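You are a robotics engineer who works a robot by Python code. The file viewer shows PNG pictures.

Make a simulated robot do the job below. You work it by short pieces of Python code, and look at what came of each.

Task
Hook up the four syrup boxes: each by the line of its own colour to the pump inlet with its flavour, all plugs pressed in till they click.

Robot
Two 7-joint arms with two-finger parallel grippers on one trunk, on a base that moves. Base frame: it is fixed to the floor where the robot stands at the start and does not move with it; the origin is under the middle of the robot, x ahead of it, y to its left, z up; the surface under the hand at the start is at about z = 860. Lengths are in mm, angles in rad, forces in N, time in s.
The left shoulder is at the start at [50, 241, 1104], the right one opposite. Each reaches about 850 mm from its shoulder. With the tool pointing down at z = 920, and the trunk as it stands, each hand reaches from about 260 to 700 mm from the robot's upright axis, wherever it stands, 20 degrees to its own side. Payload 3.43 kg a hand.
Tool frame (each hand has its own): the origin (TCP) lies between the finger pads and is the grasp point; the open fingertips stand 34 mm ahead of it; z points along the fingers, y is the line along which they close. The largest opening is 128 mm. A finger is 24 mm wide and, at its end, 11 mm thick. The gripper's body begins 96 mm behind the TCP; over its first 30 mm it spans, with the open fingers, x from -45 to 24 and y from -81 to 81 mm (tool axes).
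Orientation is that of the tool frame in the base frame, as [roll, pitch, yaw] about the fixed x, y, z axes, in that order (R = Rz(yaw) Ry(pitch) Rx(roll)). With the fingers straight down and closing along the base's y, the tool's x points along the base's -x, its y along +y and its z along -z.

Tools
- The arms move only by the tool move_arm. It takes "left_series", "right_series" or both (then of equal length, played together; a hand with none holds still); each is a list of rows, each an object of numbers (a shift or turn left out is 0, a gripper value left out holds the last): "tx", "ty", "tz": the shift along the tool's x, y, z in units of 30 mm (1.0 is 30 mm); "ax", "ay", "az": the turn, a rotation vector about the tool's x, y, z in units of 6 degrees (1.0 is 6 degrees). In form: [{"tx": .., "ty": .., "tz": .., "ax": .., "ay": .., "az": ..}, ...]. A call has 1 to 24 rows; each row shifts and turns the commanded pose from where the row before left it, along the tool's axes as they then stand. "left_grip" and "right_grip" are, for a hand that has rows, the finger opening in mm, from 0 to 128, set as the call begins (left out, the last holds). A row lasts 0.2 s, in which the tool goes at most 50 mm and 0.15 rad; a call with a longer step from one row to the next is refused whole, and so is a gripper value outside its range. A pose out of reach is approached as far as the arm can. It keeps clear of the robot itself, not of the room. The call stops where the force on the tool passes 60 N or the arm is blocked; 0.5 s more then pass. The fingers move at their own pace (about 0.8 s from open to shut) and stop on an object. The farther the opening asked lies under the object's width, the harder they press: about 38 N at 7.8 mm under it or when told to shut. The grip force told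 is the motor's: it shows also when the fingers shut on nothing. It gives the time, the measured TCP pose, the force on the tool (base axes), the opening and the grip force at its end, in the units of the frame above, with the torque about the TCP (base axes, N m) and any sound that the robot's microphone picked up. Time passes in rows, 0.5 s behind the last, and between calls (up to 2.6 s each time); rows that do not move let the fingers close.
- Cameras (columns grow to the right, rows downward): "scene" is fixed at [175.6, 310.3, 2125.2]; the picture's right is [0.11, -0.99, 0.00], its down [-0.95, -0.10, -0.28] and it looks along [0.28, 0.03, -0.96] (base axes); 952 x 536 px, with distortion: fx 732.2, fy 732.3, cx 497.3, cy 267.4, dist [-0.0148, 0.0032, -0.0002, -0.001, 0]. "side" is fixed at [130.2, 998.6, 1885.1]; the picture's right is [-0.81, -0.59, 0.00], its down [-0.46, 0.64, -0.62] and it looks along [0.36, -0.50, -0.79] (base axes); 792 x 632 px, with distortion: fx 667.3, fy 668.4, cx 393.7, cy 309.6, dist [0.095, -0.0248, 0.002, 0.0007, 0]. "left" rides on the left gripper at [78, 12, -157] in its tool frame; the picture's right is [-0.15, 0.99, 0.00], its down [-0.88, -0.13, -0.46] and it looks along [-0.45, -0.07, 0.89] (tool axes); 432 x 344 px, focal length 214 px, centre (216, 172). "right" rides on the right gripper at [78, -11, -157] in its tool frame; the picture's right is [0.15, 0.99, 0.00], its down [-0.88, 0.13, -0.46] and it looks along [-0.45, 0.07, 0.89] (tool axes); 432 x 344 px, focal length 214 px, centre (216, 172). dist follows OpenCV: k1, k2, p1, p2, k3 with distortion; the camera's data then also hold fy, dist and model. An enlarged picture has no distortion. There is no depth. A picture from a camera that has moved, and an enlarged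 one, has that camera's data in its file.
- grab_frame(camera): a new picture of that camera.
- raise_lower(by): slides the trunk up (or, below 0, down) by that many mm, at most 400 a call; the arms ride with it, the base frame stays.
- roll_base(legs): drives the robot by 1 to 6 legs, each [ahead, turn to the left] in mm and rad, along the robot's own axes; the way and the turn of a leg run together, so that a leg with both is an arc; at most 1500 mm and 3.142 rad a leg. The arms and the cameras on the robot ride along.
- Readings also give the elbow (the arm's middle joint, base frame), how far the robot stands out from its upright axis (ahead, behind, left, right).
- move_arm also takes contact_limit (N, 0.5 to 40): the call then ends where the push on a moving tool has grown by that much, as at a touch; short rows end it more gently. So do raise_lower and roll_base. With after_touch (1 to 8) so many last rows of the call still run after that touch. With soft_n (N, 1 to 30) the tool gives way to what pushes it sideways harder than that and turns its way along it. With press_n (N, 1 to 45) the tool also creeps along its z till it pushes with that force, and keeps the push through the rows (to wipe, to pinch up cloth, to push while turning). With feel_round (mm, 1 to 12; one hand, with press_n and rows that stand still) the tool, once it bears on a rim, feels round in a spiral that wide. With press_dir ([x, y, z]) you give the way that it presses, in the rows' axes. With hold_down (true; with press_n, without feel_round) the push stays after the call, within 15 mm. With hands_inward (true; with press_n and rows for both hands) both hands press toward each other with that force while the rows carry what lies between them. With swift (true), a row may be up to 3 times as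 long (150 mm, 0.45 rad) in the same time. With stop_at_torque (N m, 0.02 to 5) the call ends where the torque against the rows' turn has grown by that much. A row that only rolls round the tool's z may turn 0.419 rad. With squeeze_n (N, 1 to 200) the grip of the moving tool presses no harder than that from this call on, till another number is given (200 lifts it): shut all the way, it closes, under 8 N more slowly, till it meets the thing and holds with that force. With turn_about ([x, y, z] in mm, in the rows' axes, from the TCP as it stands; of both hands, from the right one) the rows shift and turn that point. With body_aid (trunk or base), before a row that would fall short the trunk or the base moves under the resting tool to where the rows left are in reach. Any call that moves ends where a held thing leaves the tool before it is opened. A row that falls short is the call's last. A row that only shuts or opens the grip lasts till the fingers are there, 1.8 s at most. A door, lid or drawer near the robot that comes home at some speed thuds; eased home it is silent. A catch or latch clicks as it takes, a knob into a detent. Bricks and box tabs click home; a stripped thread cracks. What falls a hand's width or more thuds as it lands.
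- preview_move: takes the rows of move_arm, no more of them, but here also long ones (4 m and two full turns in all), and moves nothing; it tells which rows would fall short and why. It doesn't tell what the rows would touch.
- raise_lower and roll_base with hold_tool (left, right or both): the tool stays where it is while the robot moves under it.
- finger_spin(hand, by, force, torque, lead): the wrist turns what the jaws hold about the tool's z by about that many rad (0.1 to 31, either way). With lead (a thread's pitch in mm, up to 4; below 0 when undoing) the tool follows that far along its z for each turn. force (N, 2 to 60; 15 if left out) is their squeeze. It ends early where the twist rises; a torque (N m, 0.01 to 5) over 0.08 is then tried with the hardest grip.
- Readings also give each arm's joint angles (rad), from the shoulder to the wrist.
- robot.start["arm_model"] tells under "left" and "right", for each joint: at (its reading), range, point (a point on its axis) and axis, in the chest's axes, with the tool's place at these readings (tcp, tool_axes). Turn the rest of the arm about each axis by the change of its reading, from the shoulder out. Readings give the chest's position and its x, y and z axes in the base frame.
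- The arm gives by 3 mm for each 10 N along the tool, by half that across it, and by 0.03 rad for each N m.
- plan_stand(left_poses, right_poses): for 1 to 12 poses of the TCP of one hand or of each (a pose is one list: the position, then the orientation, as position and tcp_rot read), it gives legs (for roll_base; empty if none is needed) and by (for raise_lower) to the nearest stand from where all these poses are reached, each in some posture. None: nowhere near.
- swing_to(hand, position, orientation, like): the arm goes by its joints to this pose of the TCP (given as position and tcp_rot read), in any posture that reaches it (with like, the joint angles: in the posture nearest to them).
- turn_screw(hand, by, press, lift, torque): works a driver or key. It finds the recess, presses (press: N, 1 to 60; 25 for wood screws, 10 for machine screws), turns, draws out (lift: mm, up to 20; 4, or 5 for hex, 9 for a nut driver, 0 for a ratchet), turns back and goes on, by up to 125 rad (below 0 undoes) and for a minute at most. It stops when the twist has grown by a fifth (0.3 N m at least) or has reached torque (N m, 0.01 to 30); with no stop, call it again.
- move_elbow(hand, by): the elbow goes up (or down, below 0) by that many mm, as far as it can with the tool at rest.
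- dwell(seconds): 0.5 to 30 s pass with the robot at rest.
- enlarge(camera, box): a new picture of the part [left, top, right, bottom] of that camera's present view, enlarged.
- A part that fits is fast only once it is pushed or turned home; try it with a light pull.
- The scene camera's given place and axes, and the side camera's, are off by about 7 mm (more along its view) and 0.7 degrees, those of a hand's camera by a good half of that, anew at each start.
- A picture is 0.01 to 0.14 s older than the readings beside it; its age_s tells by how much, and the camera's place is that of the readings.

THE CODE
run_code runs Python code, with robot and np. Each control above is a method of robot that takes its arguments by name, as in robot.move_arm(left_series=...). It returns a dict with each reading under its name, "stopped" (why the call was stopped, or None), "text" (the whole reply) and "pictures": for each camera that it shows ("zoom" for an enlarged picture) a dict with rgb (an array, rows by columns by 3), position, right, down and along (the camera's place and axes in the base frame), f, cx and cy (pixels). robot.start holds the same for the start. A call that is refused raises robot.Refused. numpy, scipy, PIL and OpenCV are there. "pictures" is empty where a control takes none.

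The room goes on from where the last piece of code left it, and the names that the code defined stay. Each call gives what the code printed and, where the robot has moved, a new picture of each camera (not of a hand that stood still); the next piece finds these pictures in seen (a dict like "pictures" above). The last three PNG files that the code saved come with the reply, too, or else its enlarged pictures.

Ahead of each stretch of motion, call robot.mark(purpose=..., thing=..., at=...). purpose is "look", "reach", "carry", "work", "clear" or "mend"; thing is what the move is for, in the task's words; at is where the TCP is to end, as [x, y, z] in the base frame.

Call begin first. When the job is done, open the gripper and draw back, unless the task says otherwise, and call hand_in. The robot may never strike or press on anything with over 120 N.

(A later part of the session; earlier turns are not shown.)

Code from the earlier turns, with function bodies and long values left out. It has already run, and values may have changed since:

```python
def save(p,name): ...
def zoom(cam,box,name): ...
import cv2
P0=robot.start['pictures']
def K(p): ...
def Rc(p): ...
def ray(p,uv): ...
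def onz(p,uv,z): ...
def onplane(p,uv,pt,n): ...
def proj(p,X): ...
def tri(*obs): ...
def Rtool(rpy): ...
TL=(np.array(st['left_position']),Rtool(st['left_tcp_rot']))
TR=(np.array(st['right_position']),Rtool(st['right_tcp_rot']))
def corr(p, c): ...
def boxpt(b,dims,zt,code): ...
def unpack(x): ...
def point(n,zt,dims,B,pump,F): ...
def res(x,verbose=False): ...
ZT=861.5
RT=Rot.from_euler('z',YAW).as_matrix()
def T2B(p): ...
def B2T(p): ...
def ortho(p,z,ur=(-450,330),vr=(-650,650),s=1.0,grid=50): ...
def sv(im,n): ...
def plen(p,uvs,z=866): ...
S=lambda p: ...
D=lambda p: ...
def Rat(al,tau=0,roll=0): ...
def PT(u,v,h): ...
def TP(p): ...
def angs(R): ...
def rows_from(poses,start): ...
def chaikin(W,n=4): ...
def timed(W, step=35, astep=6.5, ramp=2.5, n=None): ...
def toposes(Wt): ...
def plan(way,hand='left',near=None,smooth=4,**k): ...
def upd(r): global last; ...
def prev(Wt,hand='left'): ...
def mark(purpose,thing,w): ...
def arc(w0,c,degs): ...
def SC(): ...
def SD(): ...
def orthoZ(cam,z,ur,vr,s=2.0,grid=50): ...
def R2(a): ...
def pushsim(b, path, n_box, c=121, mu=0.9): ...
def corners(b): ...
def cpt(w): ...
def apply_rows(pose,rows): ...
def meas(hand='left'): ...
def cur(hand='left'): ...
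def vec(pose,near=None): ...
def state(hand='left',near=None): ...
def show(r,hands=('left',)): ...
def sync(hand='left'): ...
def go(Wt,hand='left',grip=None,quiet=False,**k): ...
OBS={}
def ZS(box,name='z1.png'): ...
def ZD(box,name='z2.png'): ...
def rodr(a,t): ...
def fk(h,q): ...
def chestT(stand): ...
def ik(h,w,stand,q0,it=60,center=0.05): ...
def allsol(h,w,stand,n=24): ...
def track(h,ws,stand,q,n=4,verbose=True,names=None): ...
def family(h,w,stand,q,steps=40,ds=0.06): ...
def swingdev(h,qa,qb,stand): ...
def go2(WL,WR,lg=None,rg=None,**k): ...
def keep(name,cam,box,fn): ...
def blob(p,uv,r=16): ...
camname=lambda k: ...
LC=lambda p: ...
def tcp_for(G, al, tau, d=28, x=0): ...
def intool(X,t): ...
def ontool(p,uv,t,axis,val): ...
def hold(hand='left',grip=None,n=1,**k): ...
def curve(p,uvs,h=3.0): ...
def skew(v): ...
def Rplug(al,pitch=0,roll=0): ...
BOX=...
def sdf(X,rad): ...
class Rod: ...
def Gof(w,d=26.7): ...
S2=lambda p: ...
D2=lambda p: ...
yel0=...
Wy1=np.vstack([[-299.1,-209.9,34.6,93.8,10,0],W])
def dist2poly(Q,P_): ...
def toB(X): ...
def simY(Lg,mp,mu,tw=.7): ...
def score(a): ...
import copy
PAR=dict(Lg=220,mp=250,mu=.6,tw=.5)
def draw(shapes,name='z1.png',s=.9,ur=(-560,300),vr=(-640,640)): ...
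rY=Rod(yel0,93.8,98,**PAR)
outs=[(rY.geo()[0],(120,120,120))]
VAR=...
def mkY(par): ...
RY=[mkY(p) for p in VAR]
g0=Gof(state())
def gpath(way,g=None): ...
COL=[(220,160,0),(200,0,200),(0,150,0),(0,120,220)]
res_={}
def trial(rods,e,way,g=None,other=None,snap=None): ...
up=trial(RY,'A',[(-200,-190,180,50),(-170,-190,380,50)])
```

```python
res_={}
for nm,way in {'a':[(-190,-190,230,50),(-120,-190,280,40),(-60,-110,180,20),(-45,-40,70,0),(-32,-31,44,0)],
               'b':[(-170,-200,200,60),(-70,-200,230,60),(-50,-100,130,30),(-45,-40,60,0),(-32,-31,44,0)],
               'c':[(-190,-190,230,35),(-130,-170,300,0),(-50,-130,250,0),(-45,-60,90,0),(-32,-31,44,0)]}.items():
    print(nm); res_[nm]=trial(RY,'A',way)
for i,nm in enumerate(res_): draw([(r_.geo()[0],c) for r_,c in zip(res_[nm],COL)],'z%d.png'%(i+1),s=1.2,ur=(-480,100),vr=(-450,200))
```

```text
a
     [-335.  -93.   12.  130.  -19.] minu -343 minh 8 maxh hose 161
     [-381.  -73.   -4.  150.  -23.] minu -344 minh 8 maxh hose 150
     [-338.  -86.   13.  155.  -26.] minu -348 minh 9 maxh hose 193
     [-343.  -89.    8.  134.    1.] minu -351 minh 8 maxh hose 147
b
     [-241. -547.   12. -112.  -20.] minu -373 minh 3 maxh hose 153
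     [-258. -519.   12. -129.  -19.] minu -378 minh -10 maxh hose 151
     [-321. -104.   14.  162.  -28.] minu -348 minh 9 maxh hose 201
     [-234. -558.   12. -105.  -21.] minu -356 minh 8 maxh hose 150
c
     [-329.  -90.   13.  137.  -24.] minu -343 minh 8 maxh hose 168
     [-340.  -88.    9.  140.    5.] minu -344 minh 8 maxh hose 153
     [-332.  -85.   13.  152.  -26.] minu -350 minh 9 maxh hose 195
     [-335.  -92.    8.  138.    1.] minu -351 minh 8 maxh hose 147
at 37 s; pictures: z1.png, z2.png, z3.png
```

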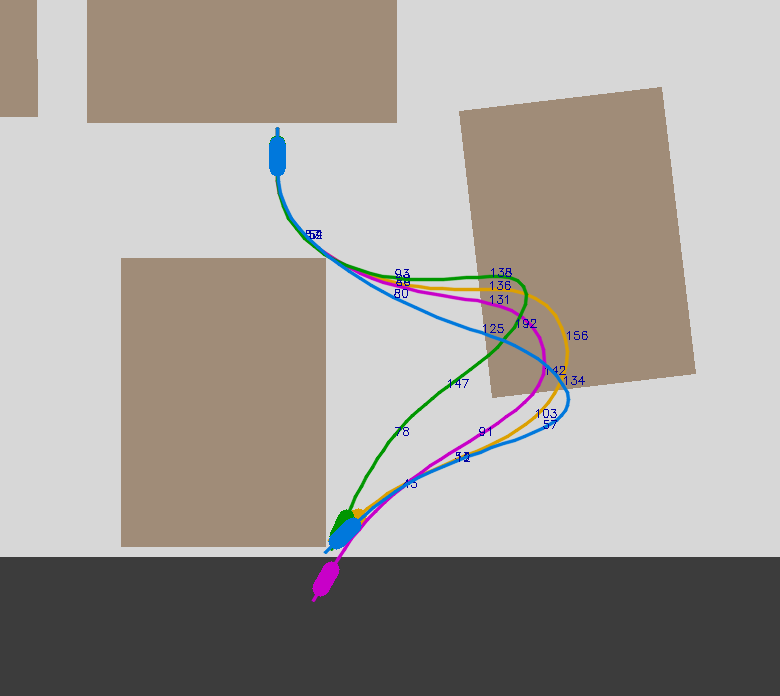

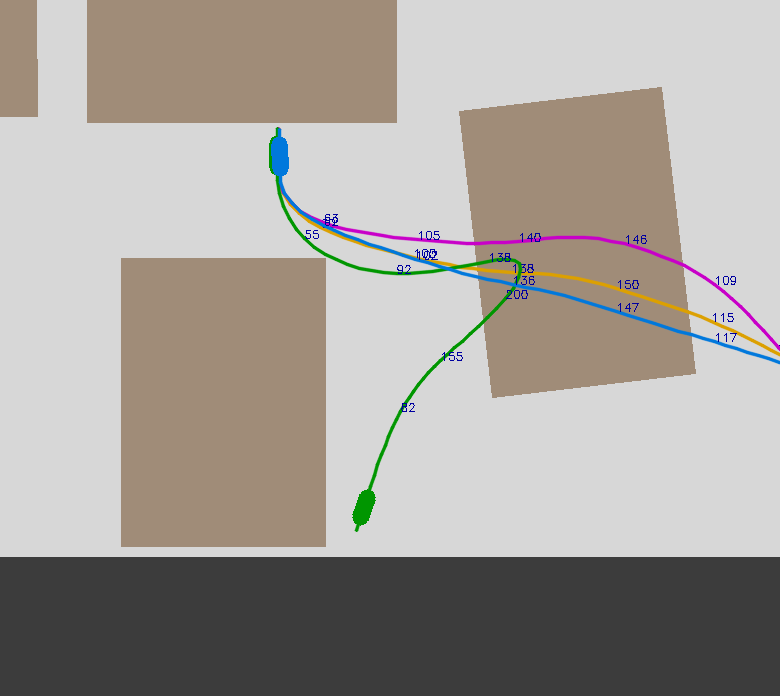

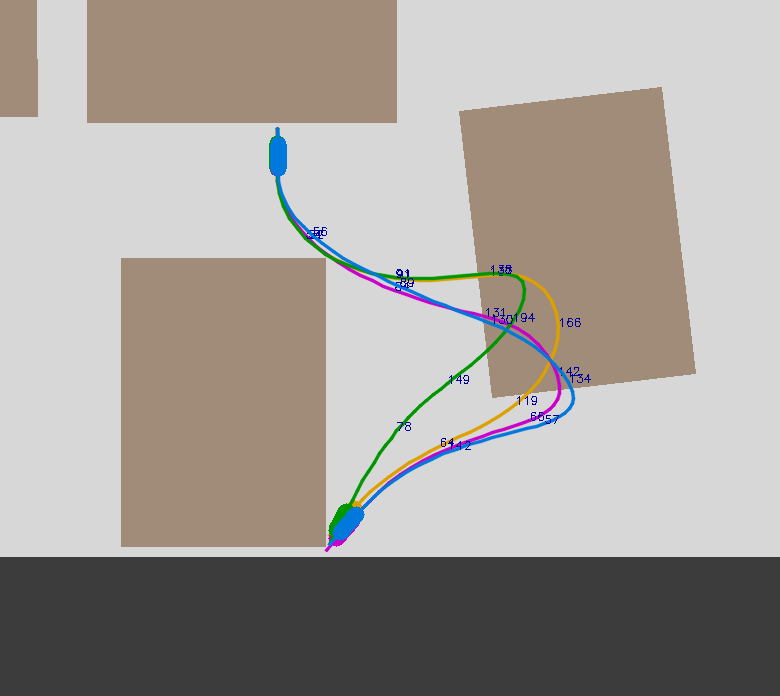

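```python
res_={}
for nm,way in {'a':[(-195,-190,130,70),(-170,-190,130,90),(-130,-130,70,70),(-60,-80,44,55),(-50,-40,44,25),(-32,-31,44,0)],
               'b':[(-180,-150,100,70),(-140,-140,70,90),(-70,-110,44,80),(-50,-40,44,30),(-32,-31,44,0)],
               'c':[(-210,-220,190,70),(-180,-230,190,70),(-160,-150,70,60),(-60,-80,44,55),(-50,-40,44,25),(-32,-31,44,0)]}.items():
    print(nm); res_[nm]=trial(RY,'A',way)
for i,nm in enumerate(res_): draw([(r_.geo()[0],c) for r_,c in zip(res_[nm],COL)],'z%d.png'%(i+1),s=1.2,ur=(-480,100),vr=(-450,200))
```

```text
a
     [-212.  -97.   13.   75.  -24.] minu -344 minh 8 maxh hose 179
     [-268.  -98.   12.   97.  -20.] minu -344 minh 8 maxh hose 169
     [-329.  -86.   13.  152.  -26.] minu -352 minh 8 maxh hose 195
     [-339.  -87.    8.  147.    2.] minu -351 minh 8 maxh hose 137
b
     [-326.  -89.    8.  147.    1.] minu -343 minh 8 maxh hose 137
     [-329.  -86.    8.  153.    3.] minu -343 minh 8 maxh hose 138
     [-341.  -87.    8.  148.    0.] minu -348 minh 8 maxh hose 124
     [-338.  -87.    8.  147.    0.] minu -351 minh 8 maxh hose 121
c
     [-331.  -93.   11.  128.  -18.] minu -344 minh 8 maxh hose 160
     [-278.  -99.   11.  101.  -13.] minu -343 minh 8 maxh hose 167
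     [-322. -110.   14.  166.  -28.] minu -348 minh 9 maxh hose 203
     [-348.  -90.    9.  129.   -6.] minu -351 minh 8 maxh hose 152
at 37 s; pictures: z1.png, z2.png, z3.png
```

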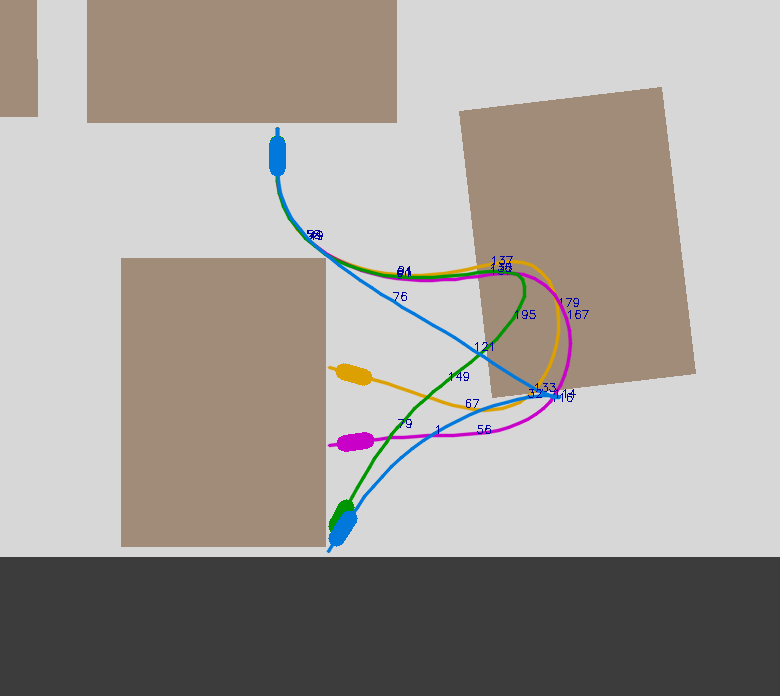

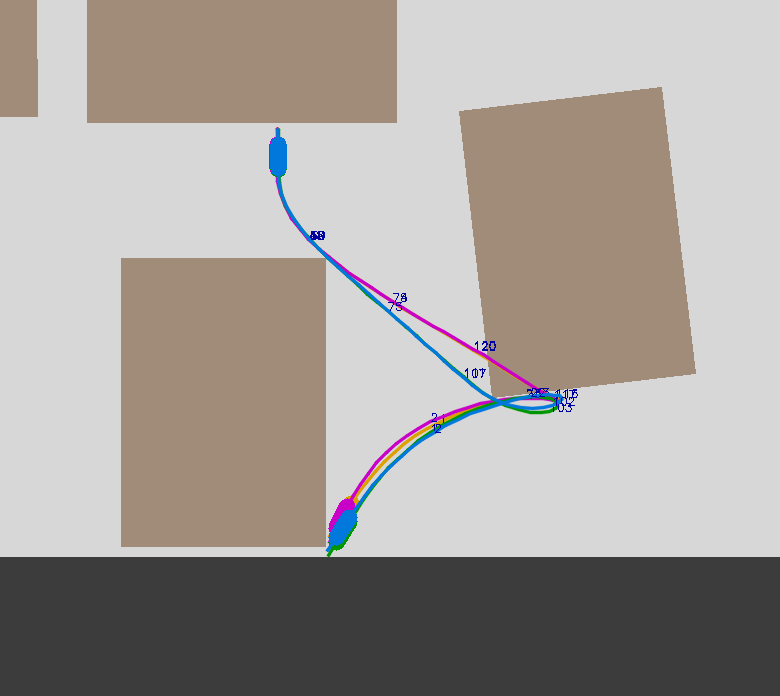

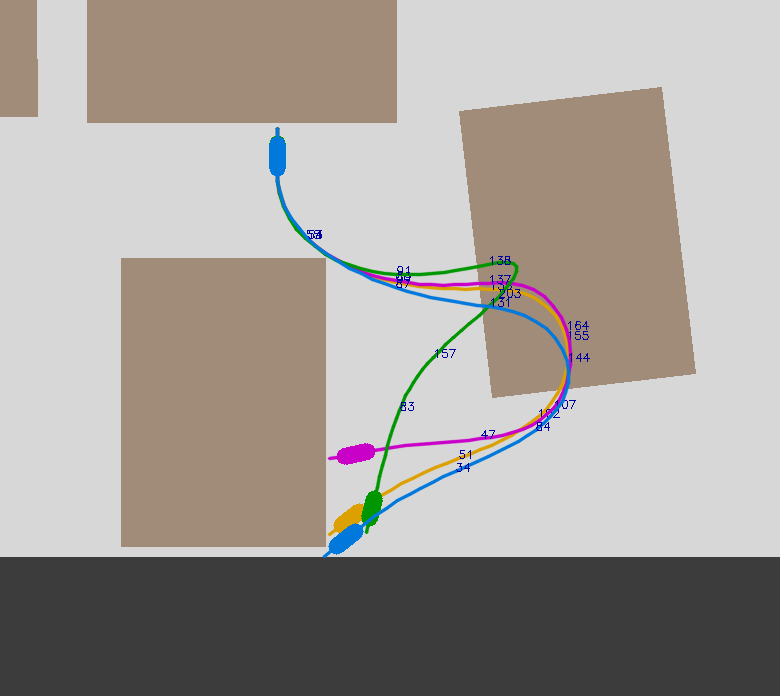

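```python
def Gplan(way,tau=10,d=26.7,**k): return plan([tcp_for(g[:3],g[3],g[4] if len(g)>4 else tau,d) for g in way],**k)
W=Gplan([(-150,-130,60,58),(-75,-92,46,58)],step=20,astep=5)
print(prev(W)); r=go(W); Wy2=W
sv(orthoZ('scene',ZT+8,(-440,20),(-420,60),1.8,20),'z1.png')
```

```text
every row is in reach
left meas [-79.5 -97.3  72.1  57.4  10.3  -0.4] aim [-77.5 -95.9  72.3  58.   10.   -0. ] F [-2.8 -0.3  0.5] T [-0.07, 0.05, -0.12] w 17.4 gf 38.1 q [1.92, 0.69, -1.87, 1.62, -1.47, 1.58, -1.04]
t 39.7 stopped None {} base [-2.2, 1.7, 0.002] chest [-0.4, -0.4, 1106.2]
at 40 s; pictures: scene, left, side, z1.png
```

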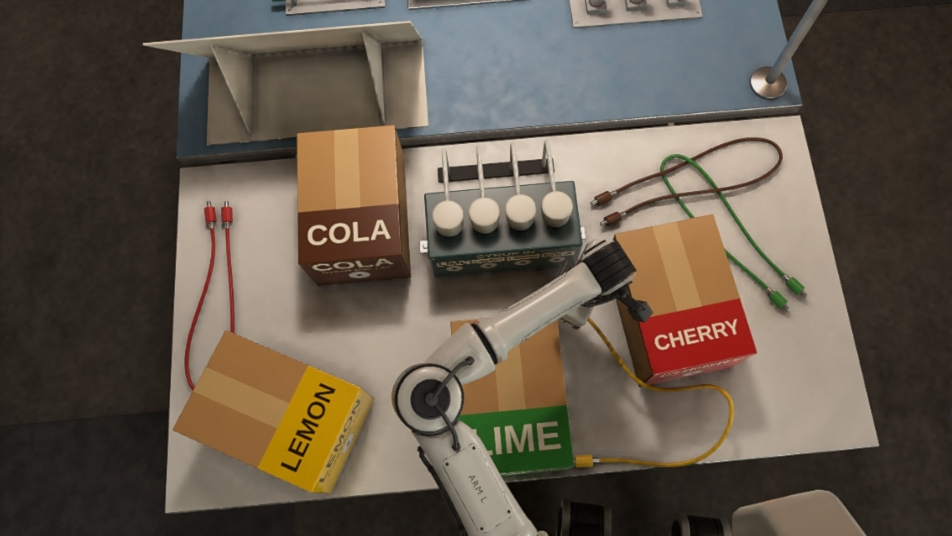

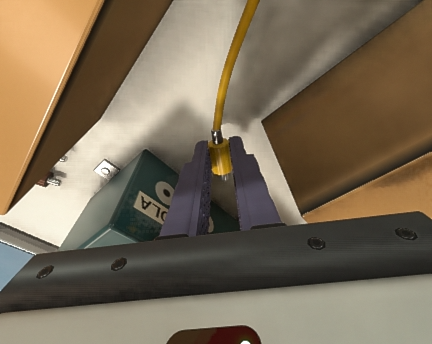

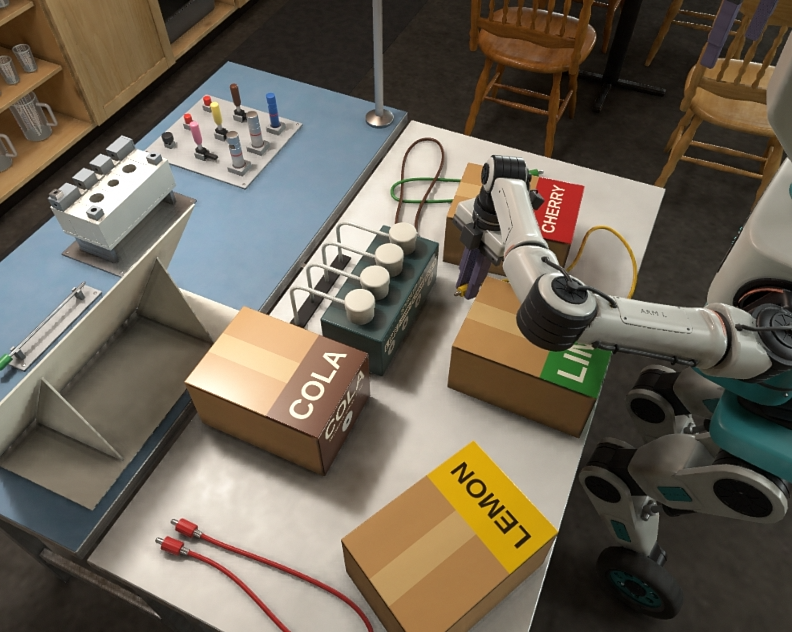

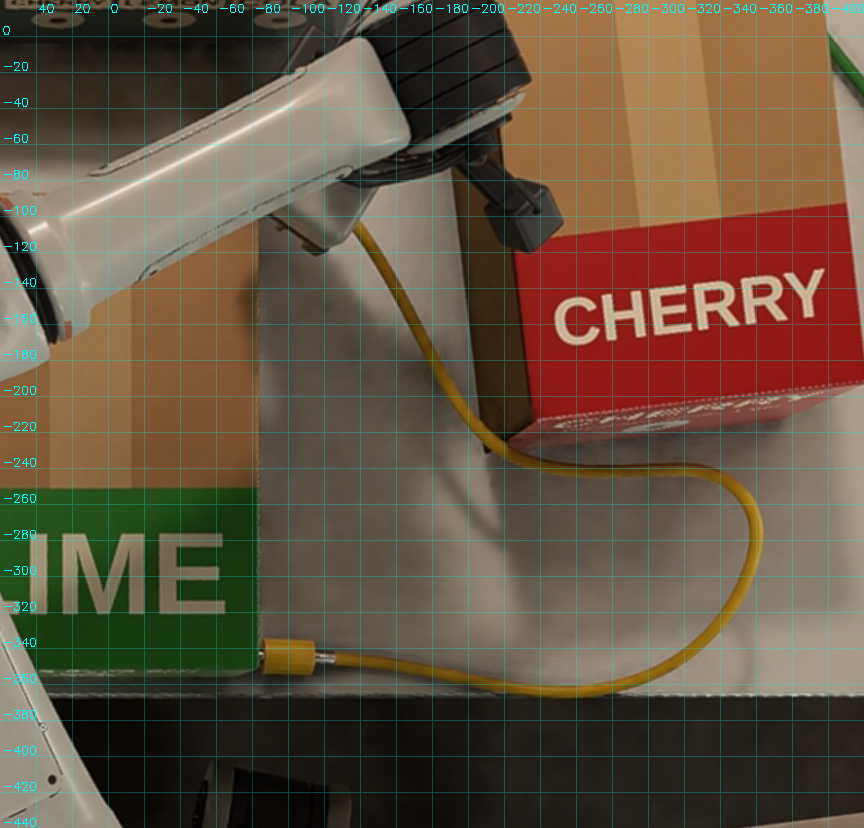

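```python
W=Gplan([(-55,-62,45,45),(-46,-36,44,15),(-36,-31.5,44,0)],step=16,astep=6)
print(prev(W)); r=go(W); Wy3=W
keep('ins','left',[180,130,270,202],'z1.png')
sv(orthoZ('scene',ZT+8,(-440,20),(-420,60),1.8,20),'z2.png')
q=ZD([370,250,500,354],'z3.png')
```

```text
every row is in reach
left meas [-40.8 -34.3  71.    0.3  10.9   0.1] aim [-40.6 -31.5  70.3   0.   10.   -0. ] F [ 0.7 -3.4  0.3] T [-0.11, 0.02, 0.21] w 17.7 gf 37.9 q [1.89, 0.92, -1.83, 1.63, -1.53, 1.44, -2.24]
t 42.8 stopped None {} base [-2.2, 1.7, 0.002] chest [-0.0, 0.4, 1106.3]
at 45 s; pictures: scene, left, side, z1.png, z2.png, z3.png
```

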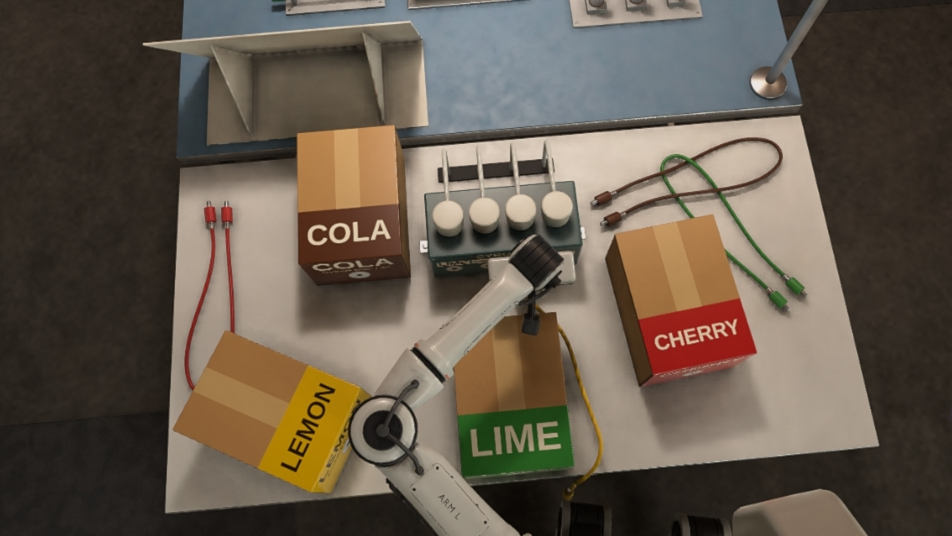

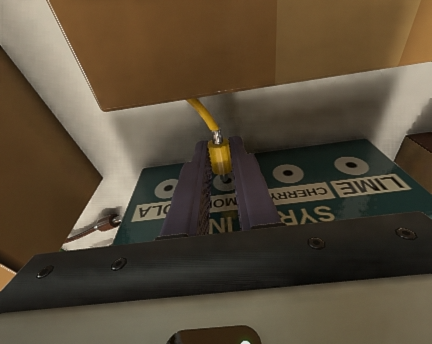

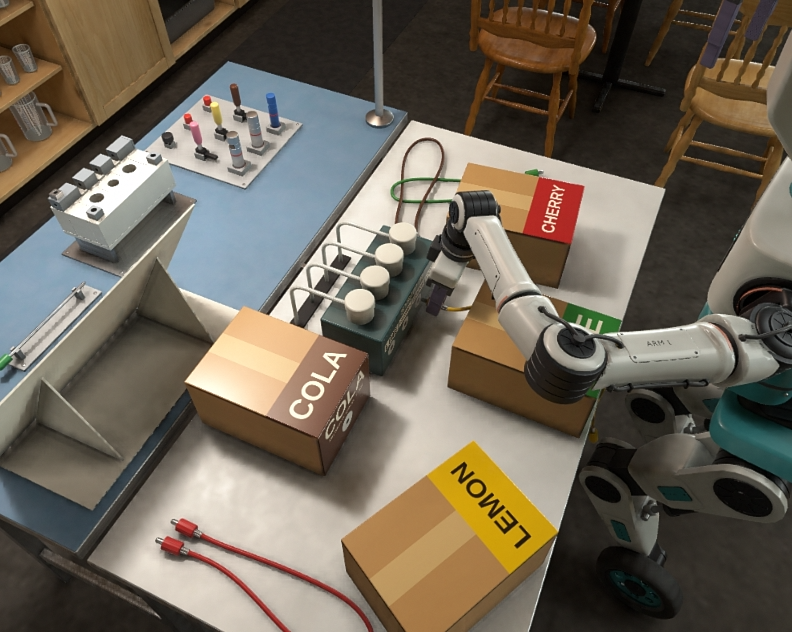

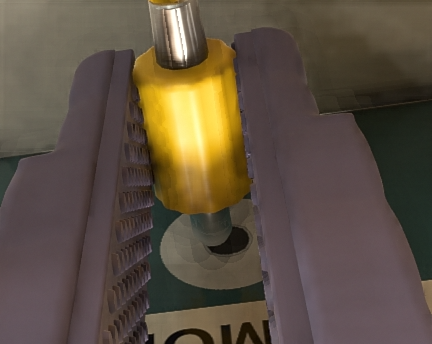

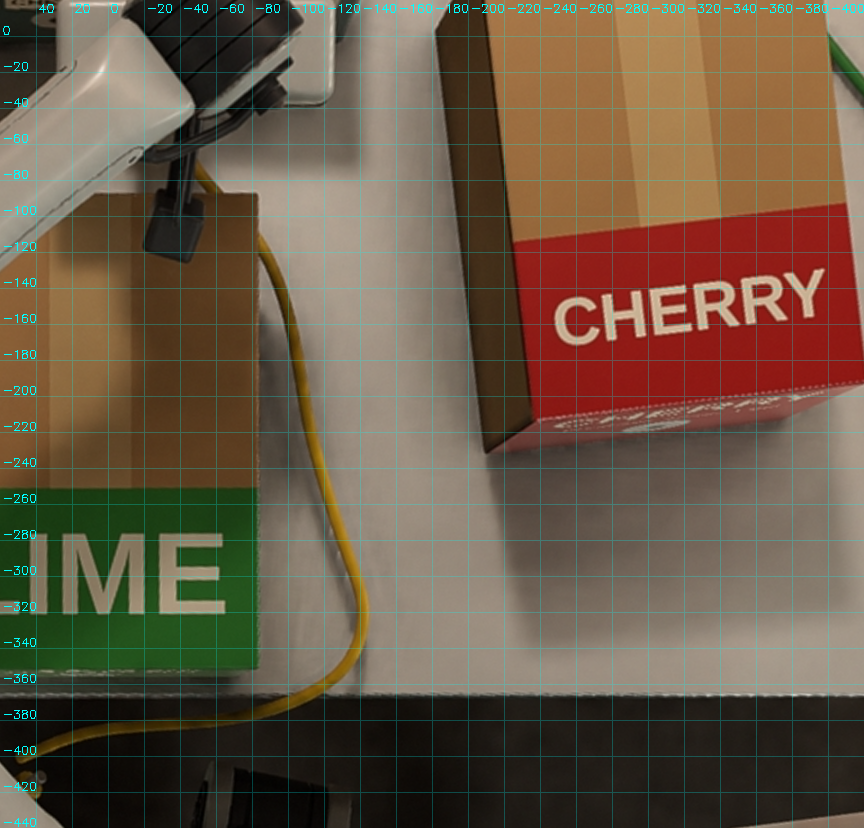

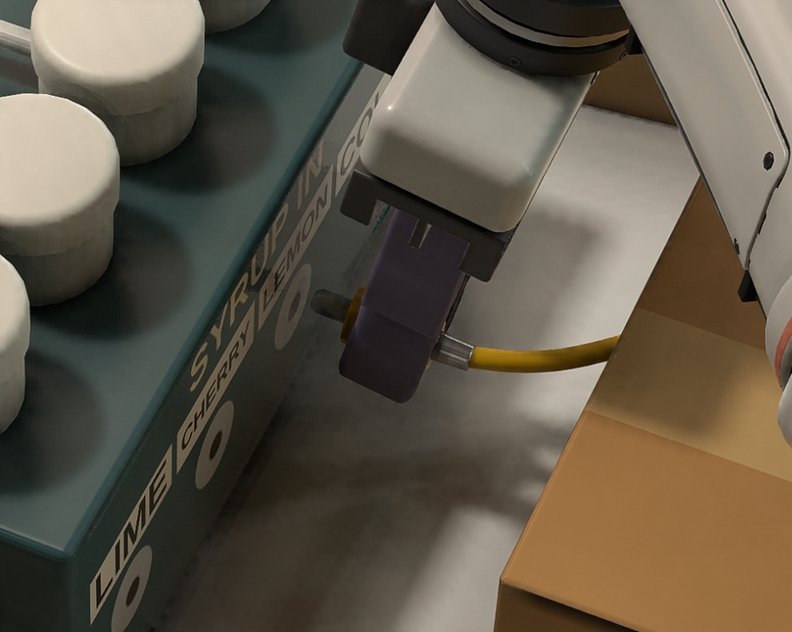

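```python
def toolof(p,hand='left'):
    # tool pose from a hand picture's own camera data
    Rm=MOUNT[hand][1]; R=Rc(p).T@Rm; return np.array(p['position'])-R@MOUNT[hand][0],R
MOUNT={h:(t[1].T@(P0[h]['position']-t[0]),Rc(P0[h])@t[1]) for h,t in(('left',TL),('right',TR))}
h_=LC(OBS['ins']); tl=toolof(OBS['ins']); print(vec(tl))
pin,e1=tri((h_,(213.5,238)),(q,(313.5,301.5))); hole,e2=tri((h_,(227,240)),(q,(293,306))); fer,e3=tri((h_,(171,1)),(q,(471,357)))
print(TP(pin),e1,TP(hole),e2,TP(fer),e3); print('pin in tool',intool(pin,tl),'fer in tool',intool(fer,tl))
print('hole by plane',TP(onplane(h_,(227,240),PT(-2.5,0,0),RT[:,0])))
sv(cv2.resize(np.asarray(OBS['ins']['rgb'])[170:300,140:300].astype('uint8'),None,fx=5,fy=5,interpolation=cv2.INTER_CUBIC),'z1.png')
q2=ZD([405,285,465,333],'z2.png')
```

```text
[-40.9 -33.7  71.4   0.5  11.    0.2]
[ -8.7 -33.6  48.9] [0.4, 0.4] [ -3.2 -31.5  44.8] [0.6, 0.6] [-61.3 -34.8  46.9] [0.1, 0.1]
pin in tool [-27.3  -0.3  28.2] fer in tool [24.7 -1.1 20.2]
hole by plane [ -2.5 -31.3  43.3]
at 48 s; pictures: z1.png, z2.png
```

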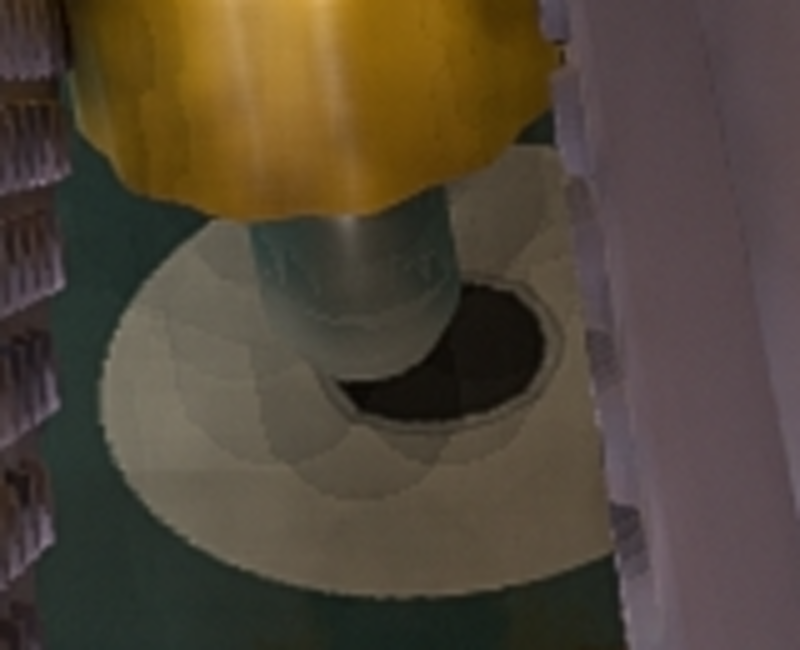

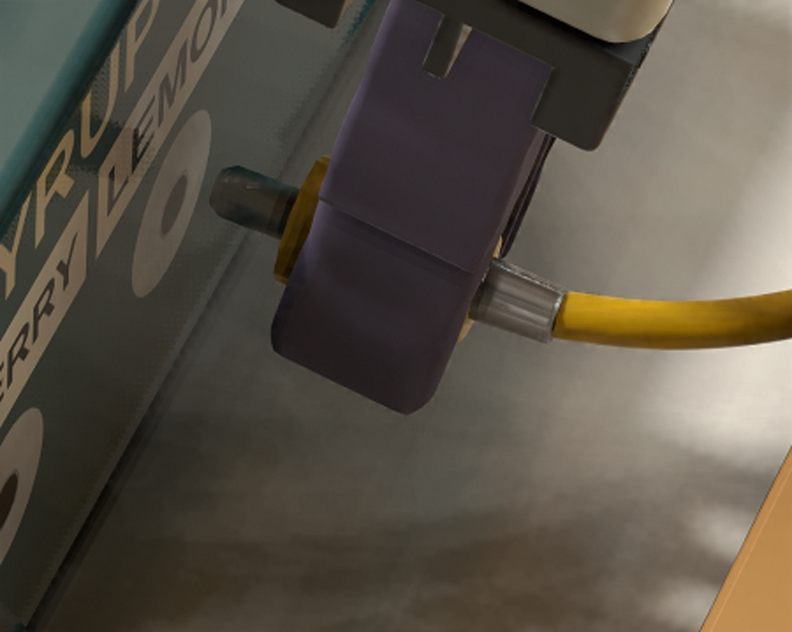

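```python
pin2,e=tri((h_,(213.5,238)),(q2,(220,188))); hole2,e2=tri((h_,(227,240)),(q2,(175,203))); print(TP(pin2),e,TP(hole2),e2,intool(pin2,tl))
PIN=np.array([-27.7,-0.3,29.5])
def nudge(duvh,dal=0,dtau=0,n=3,about=None,hand='left'):
    p,R=cur(hand); w=vec((p,R)); ab=PIN if about is None else about
    tgt=p+R@ab+RT@np.array(duvh,float); w2=w.copy(); w2[3]+=dal; w2[4]+=dtau; w2[:3]=TP(tgt-Rat(*w2[3:])@ab)
    return np.array([w+(w2-w)*(i+1)/n for i in range(n)])
mark('work','yellow line plug into LEMON inlet',(-22,-31.5,68))
r=go(nudge((3,2.0,-2.4),-0.5,-1.5))
keep('ins','left',[195,150,255,198],'z1.png'); q2=ZD([405,285,465,333],'z2.png')
```

```text
[ -9.3 -33.7  49.8] [0.2, 0.2] [ -3.6 -31.4  45.1] [0.4, 0.4] [-26.9  -0.3  27.2]
left meas [-37.7 -32.4  69.8  -0.2   9.2  -0. ] aim [-37.  -29.2  68.7  -0.5   8.5  -0. ] F [-1.1 -4.6  0.6] T [-0.15, 0.06, 0.25] w 17.7 gf 37.9 q [1.88, 0.91, -1.83, 1.58, -1.5, 1.46, -2.29]
t 49.5 stopped None {} base [-2.2, 1.7, 0.002] chest [-0.2, -0.0, 1106.3]
at 51 s; pictures: scene, side, z1.png, z2.png
```

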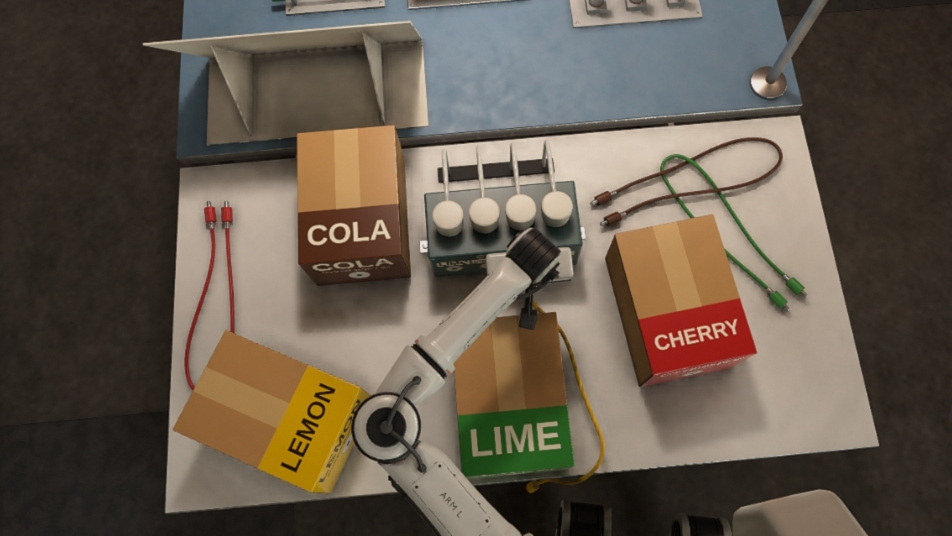

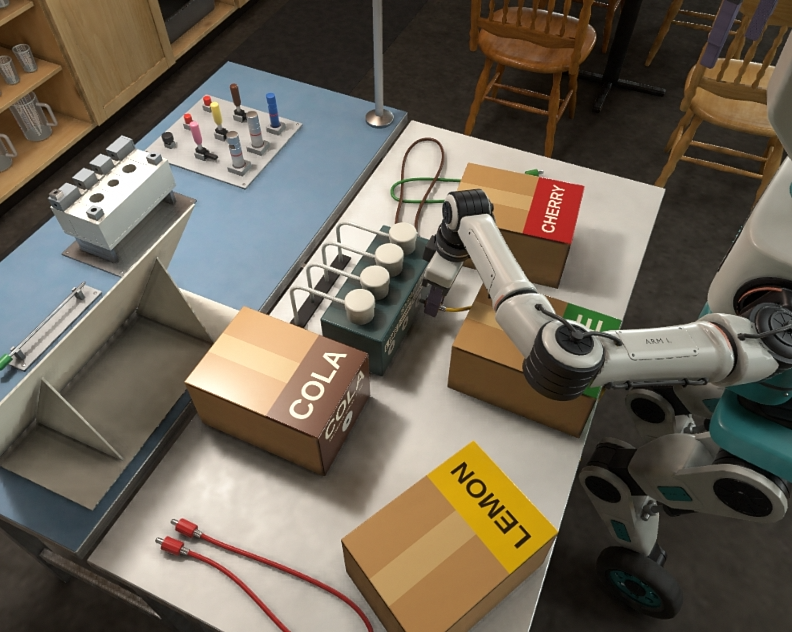

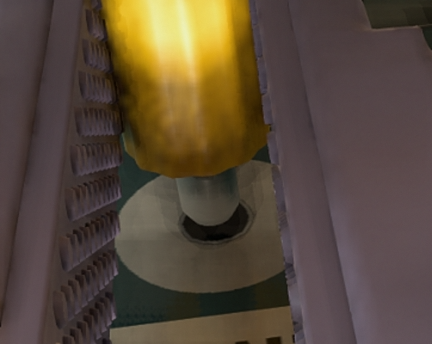

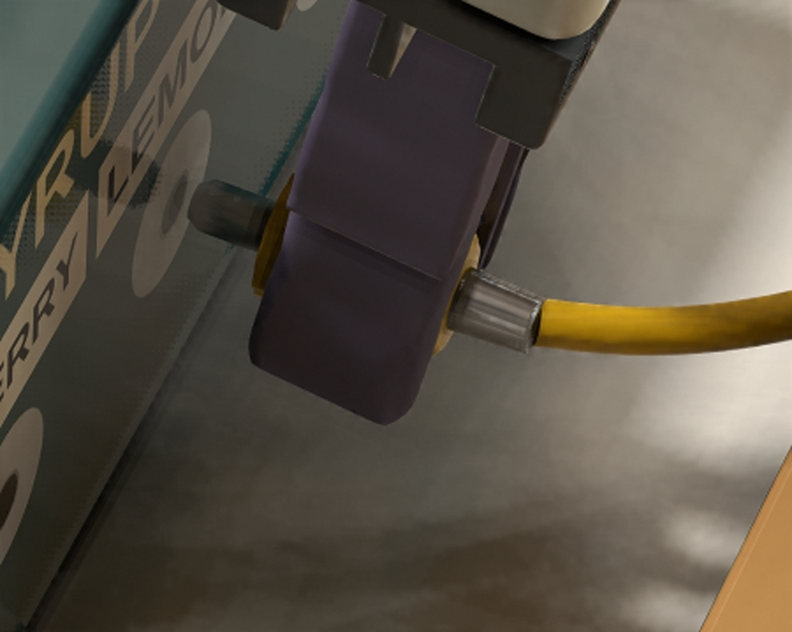

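```python
h_=LC(OBS['ins']); tl=toolof(OBS['ins']); print(vec(tl))
pin2,e=tri((h_,(211.5,213)),(q2,(197,202))); hole2,e2=tri((h_,(215,218)),(q2,(175,203))); print(TP(pin2),e,TP(hole2),e2,intool(pin2,tl))
fer,e3=tri((LC(zoom('left',[180,110,270,182],'z1.png')),(171,97)),(q2,(536,323))); print(TP(fer),e3,intool(fer,tl))
print('FK pin',TP(tl[0]+tl[1]@PIN))
q3=ZS([490,240,570,300],'z2.png')
```

```text
[-37.8 -33.2  69.5  -0.1   9.2   0.2]
[ -5.8 -33.6  45.2] [0.4, 0.4] [ -2.6 -33.5  42.9] [0.0, 0.0] [-27.7  -0.4  29.2]
[-58.2 -34.2  43.9] [0.4, 0.4] [24.3 -1.1 22.1]
FK pin [ -5.7 -33.5  44.8]
at 53 s; pictures: z1.png, z2.png
```

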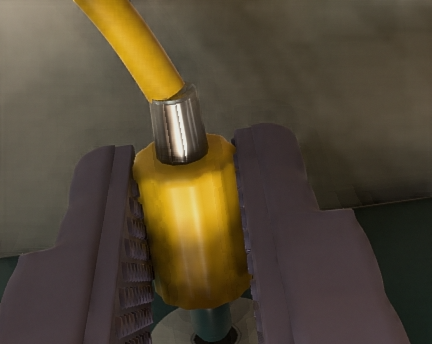

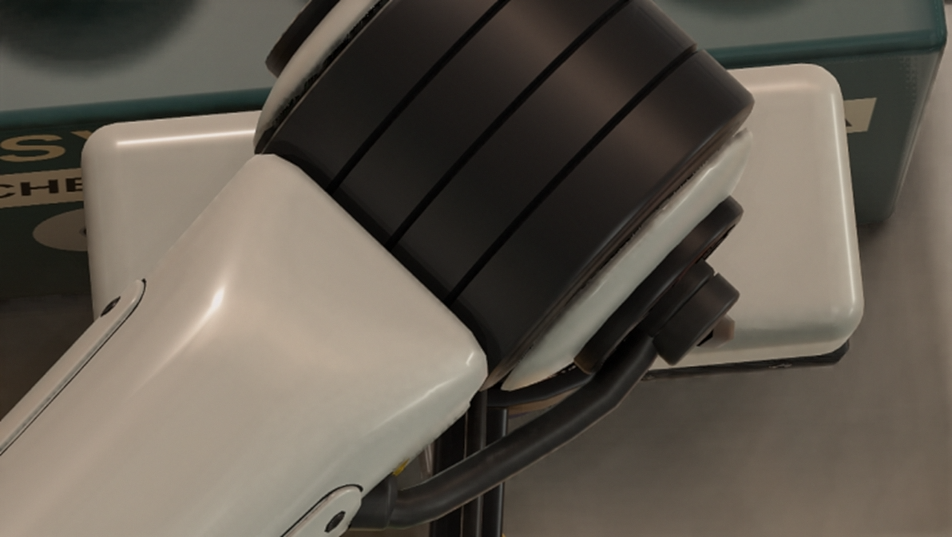

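```python
PIN=np.array([-27.7,-0.4,29.2])
def push(W0,dist,al,n):
    d=np.array([np.cos(np.radians(al)),np.sin(np.radians(al)),0,0,0,0]); return np.vstack([W0,[W0[-1]+d*dist*(i+1)/n for i in range(n)]])
W=push(nudge((1,0.1,-2.0),0,-1,n=2),17,0,9)
r=go(W,contact_limit=12); print(r['text'][-400:])
keep('ins','left',[195,150,255,198],'z1.png'); q2=ZD([405,285,465,333],'z2.png')
```

```text
left meas [-25.4 -31.7  68.9  -0.2   7.8  -0. ] aim [-18.6 -29.1  67.3  -0.5   7.5  -0. ] F [-4.6 -1.9  0.1] T [-0.09, 0.04, 0.23] w 17.4 gf 38.5 q [1.86, 0.87, -1.82, 1.49, -1.48, 1.47, -2.34]
t 55.6 stopped stopped in row 11 (left hand): the force on the tool changed by as much as was asked; the commanded pose now lies on the row's line, as far along as the tool got {'stopped in row 11 (left hand)': "the force on the tool changed by as much as was asked; the commanded pose now lies on the row's line, as far along as the tool got"} base [-2.1, 1.7, 0.002] chest [-0.5, 0.1, 1106.3]
vel left (down, up): [-278.0, 124.0]
robot x, y, heading: [-2.1, 1.7, 0.002]
stands out: [582.0, 280.0, 532.0, 534.0]
chest position: [-0.5, 0.1, 1106.3]
chest axes: [[1.0, -0.0001, 0.0004], [0.0001, 1.0, 0.0004], [-0.0004, -0.0004, 1.0]]
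stopped in row 11 (left hand): the force on the tool changed by as much as was asked; the commanded pose now lies on the row's line, as far along as the tool got
at 56 s; pictures: scene, left, side, z1.png, z2.png
```

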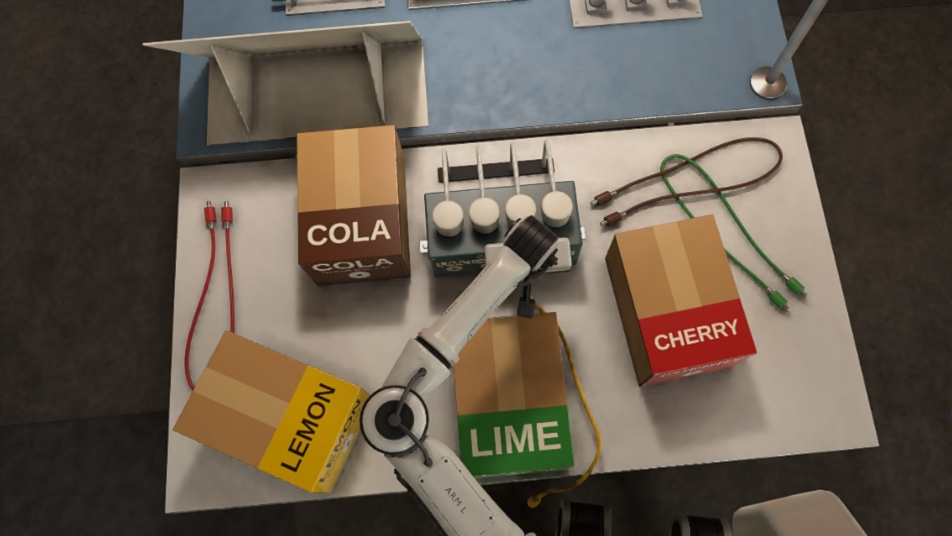

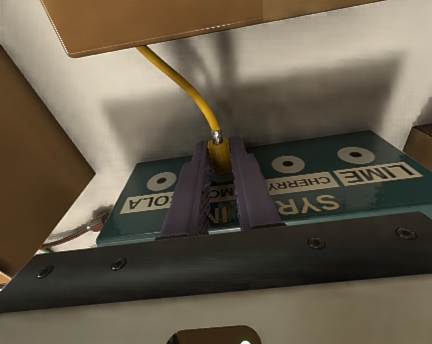

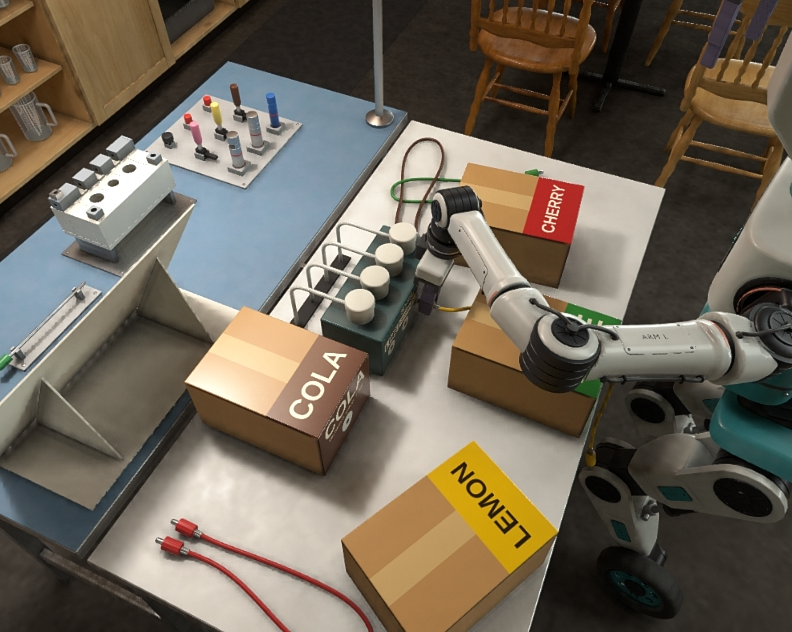

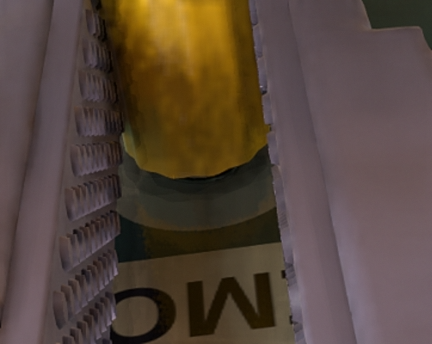

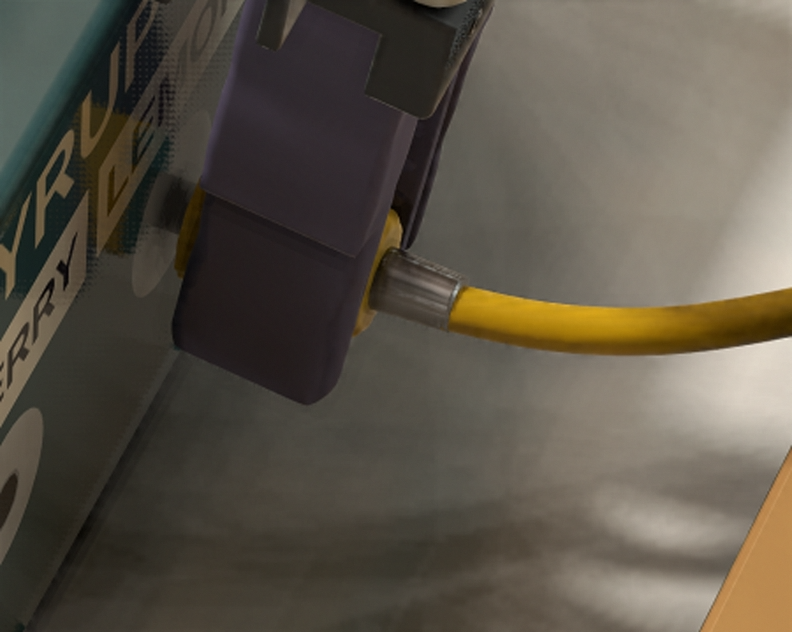

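```python
def sounds(r): return [l for l in r['text'].split('\n') if any(w in l.lower() for w in('sound','click','thud','heard','crack'))]
sync()
for dist in (6,3,3,3,3):
    W=push([state()],dist,0,3)[1:]; W=np.vstack([W,W[-1:]])
    r=go(W); print(sounds(r))
    if sounds(r) or r['stopped']: break
keep('ins','left',[195,150,255,198],'z1.png'); q2=ZD([405,285,465,333],'z2.png')
```

```text
left meas [-24.6 -31.5  68.8  -0.6   7.3   0.2] aim [-19.3 -31.7  68.9  -0.2   7.8  -0. ] F [-15.8  -2.2   2.7] T [-0.11, 0.29, 0.26] w 17.4 gf 38.0 q [1.86, 0.86, -1.82, 1.46, -1.47, 1.48, -2.36]
t 57.1 stopped None {} base [-2.3, 1.7, 0.002] chest [-2.1, -1.1, 1106.3]
[]
left meas [-18.6 -29.6  70.3  -0.8   7.4   0.1] aim [-16.4 -31.7  68.9  -0.2   7.8  -0. ] F [-12.6  -3.7   0.7] T [-0.1, 0.25, 0.2] w 17.4 gf 37.8 q [1.85, 0.85, -1.82, 1.45, -1.47, 1.47, -2.37]
t 58.0 stopped None {'heard': 'snap'} base [-2.2, 1.7, 0.002] chest [-1.1, 0.1, 1106.2]
['heard: snap']
at 59 s; pictures: scene, left, side, z1.png, z2.png
```

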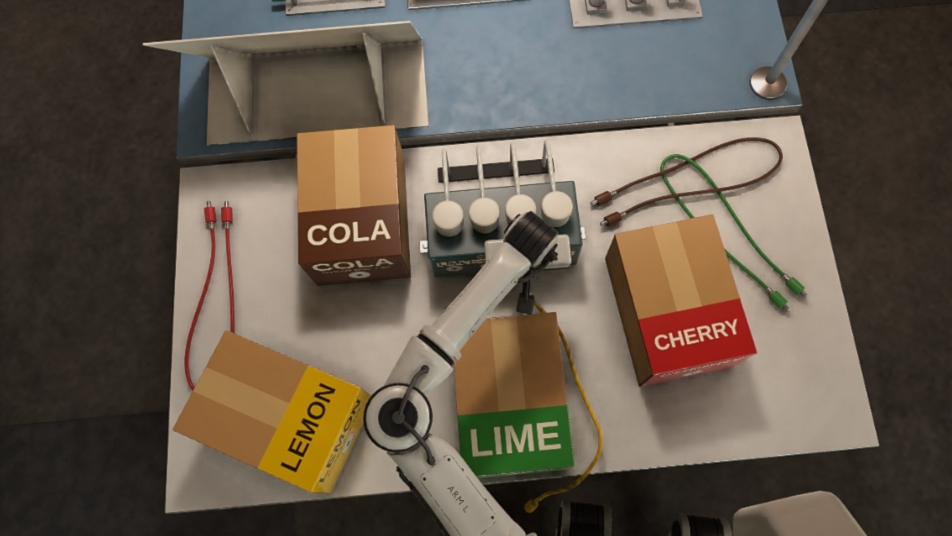

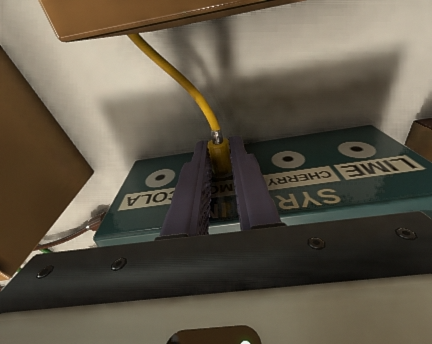

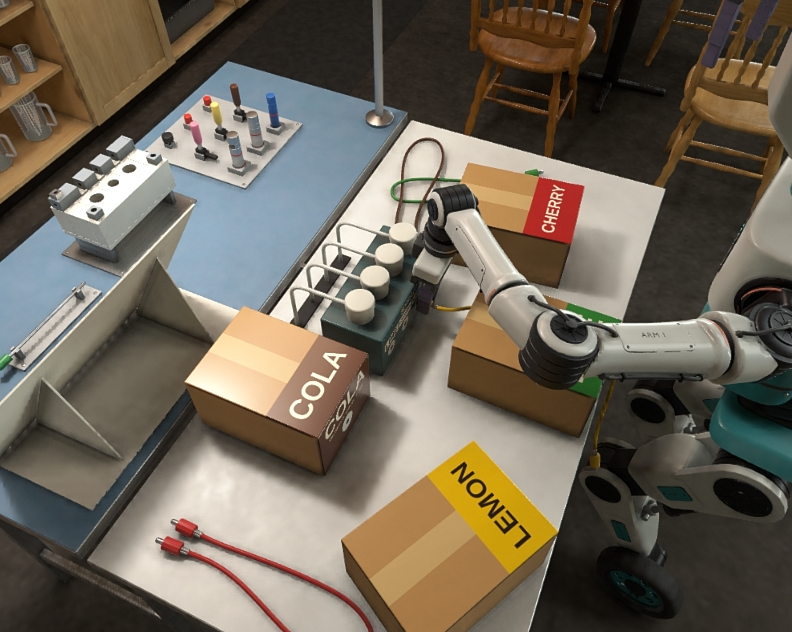

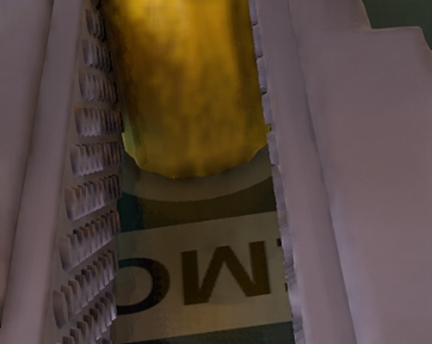

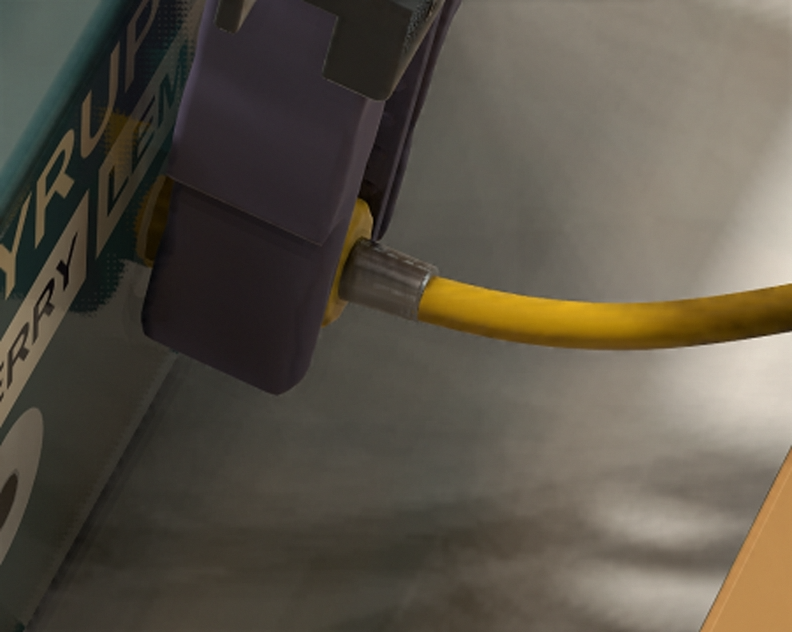

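```python
W=push([state()],-8,0,3)[1:]; W=np.vstack([W,W[-1:]])
r=go(W); print(sounds(r))
keep('ins','left',[195,150,255,198],'z1.png')
```

```text
left meas [-21.5 -31.6  68.7  -0.6   8.4   0. ] aim [-24.4 -31.7  68.9  -0.2   7.8  -0. ] F [ 3.2 -3.2 -1.7] T [-0.11, 0.02, 0.2] w 17.4 gf 37.0 q [1.86, 0.87, -1.82, 1.48, -1.49, 1.46, -2.35]
t 60.5 stopped None {} base [-2.0, 1.7, 0.002] chest [0.3, 0.2, 1107.2]
[]
at 61 s; pictures: scene, side, z1.png
```

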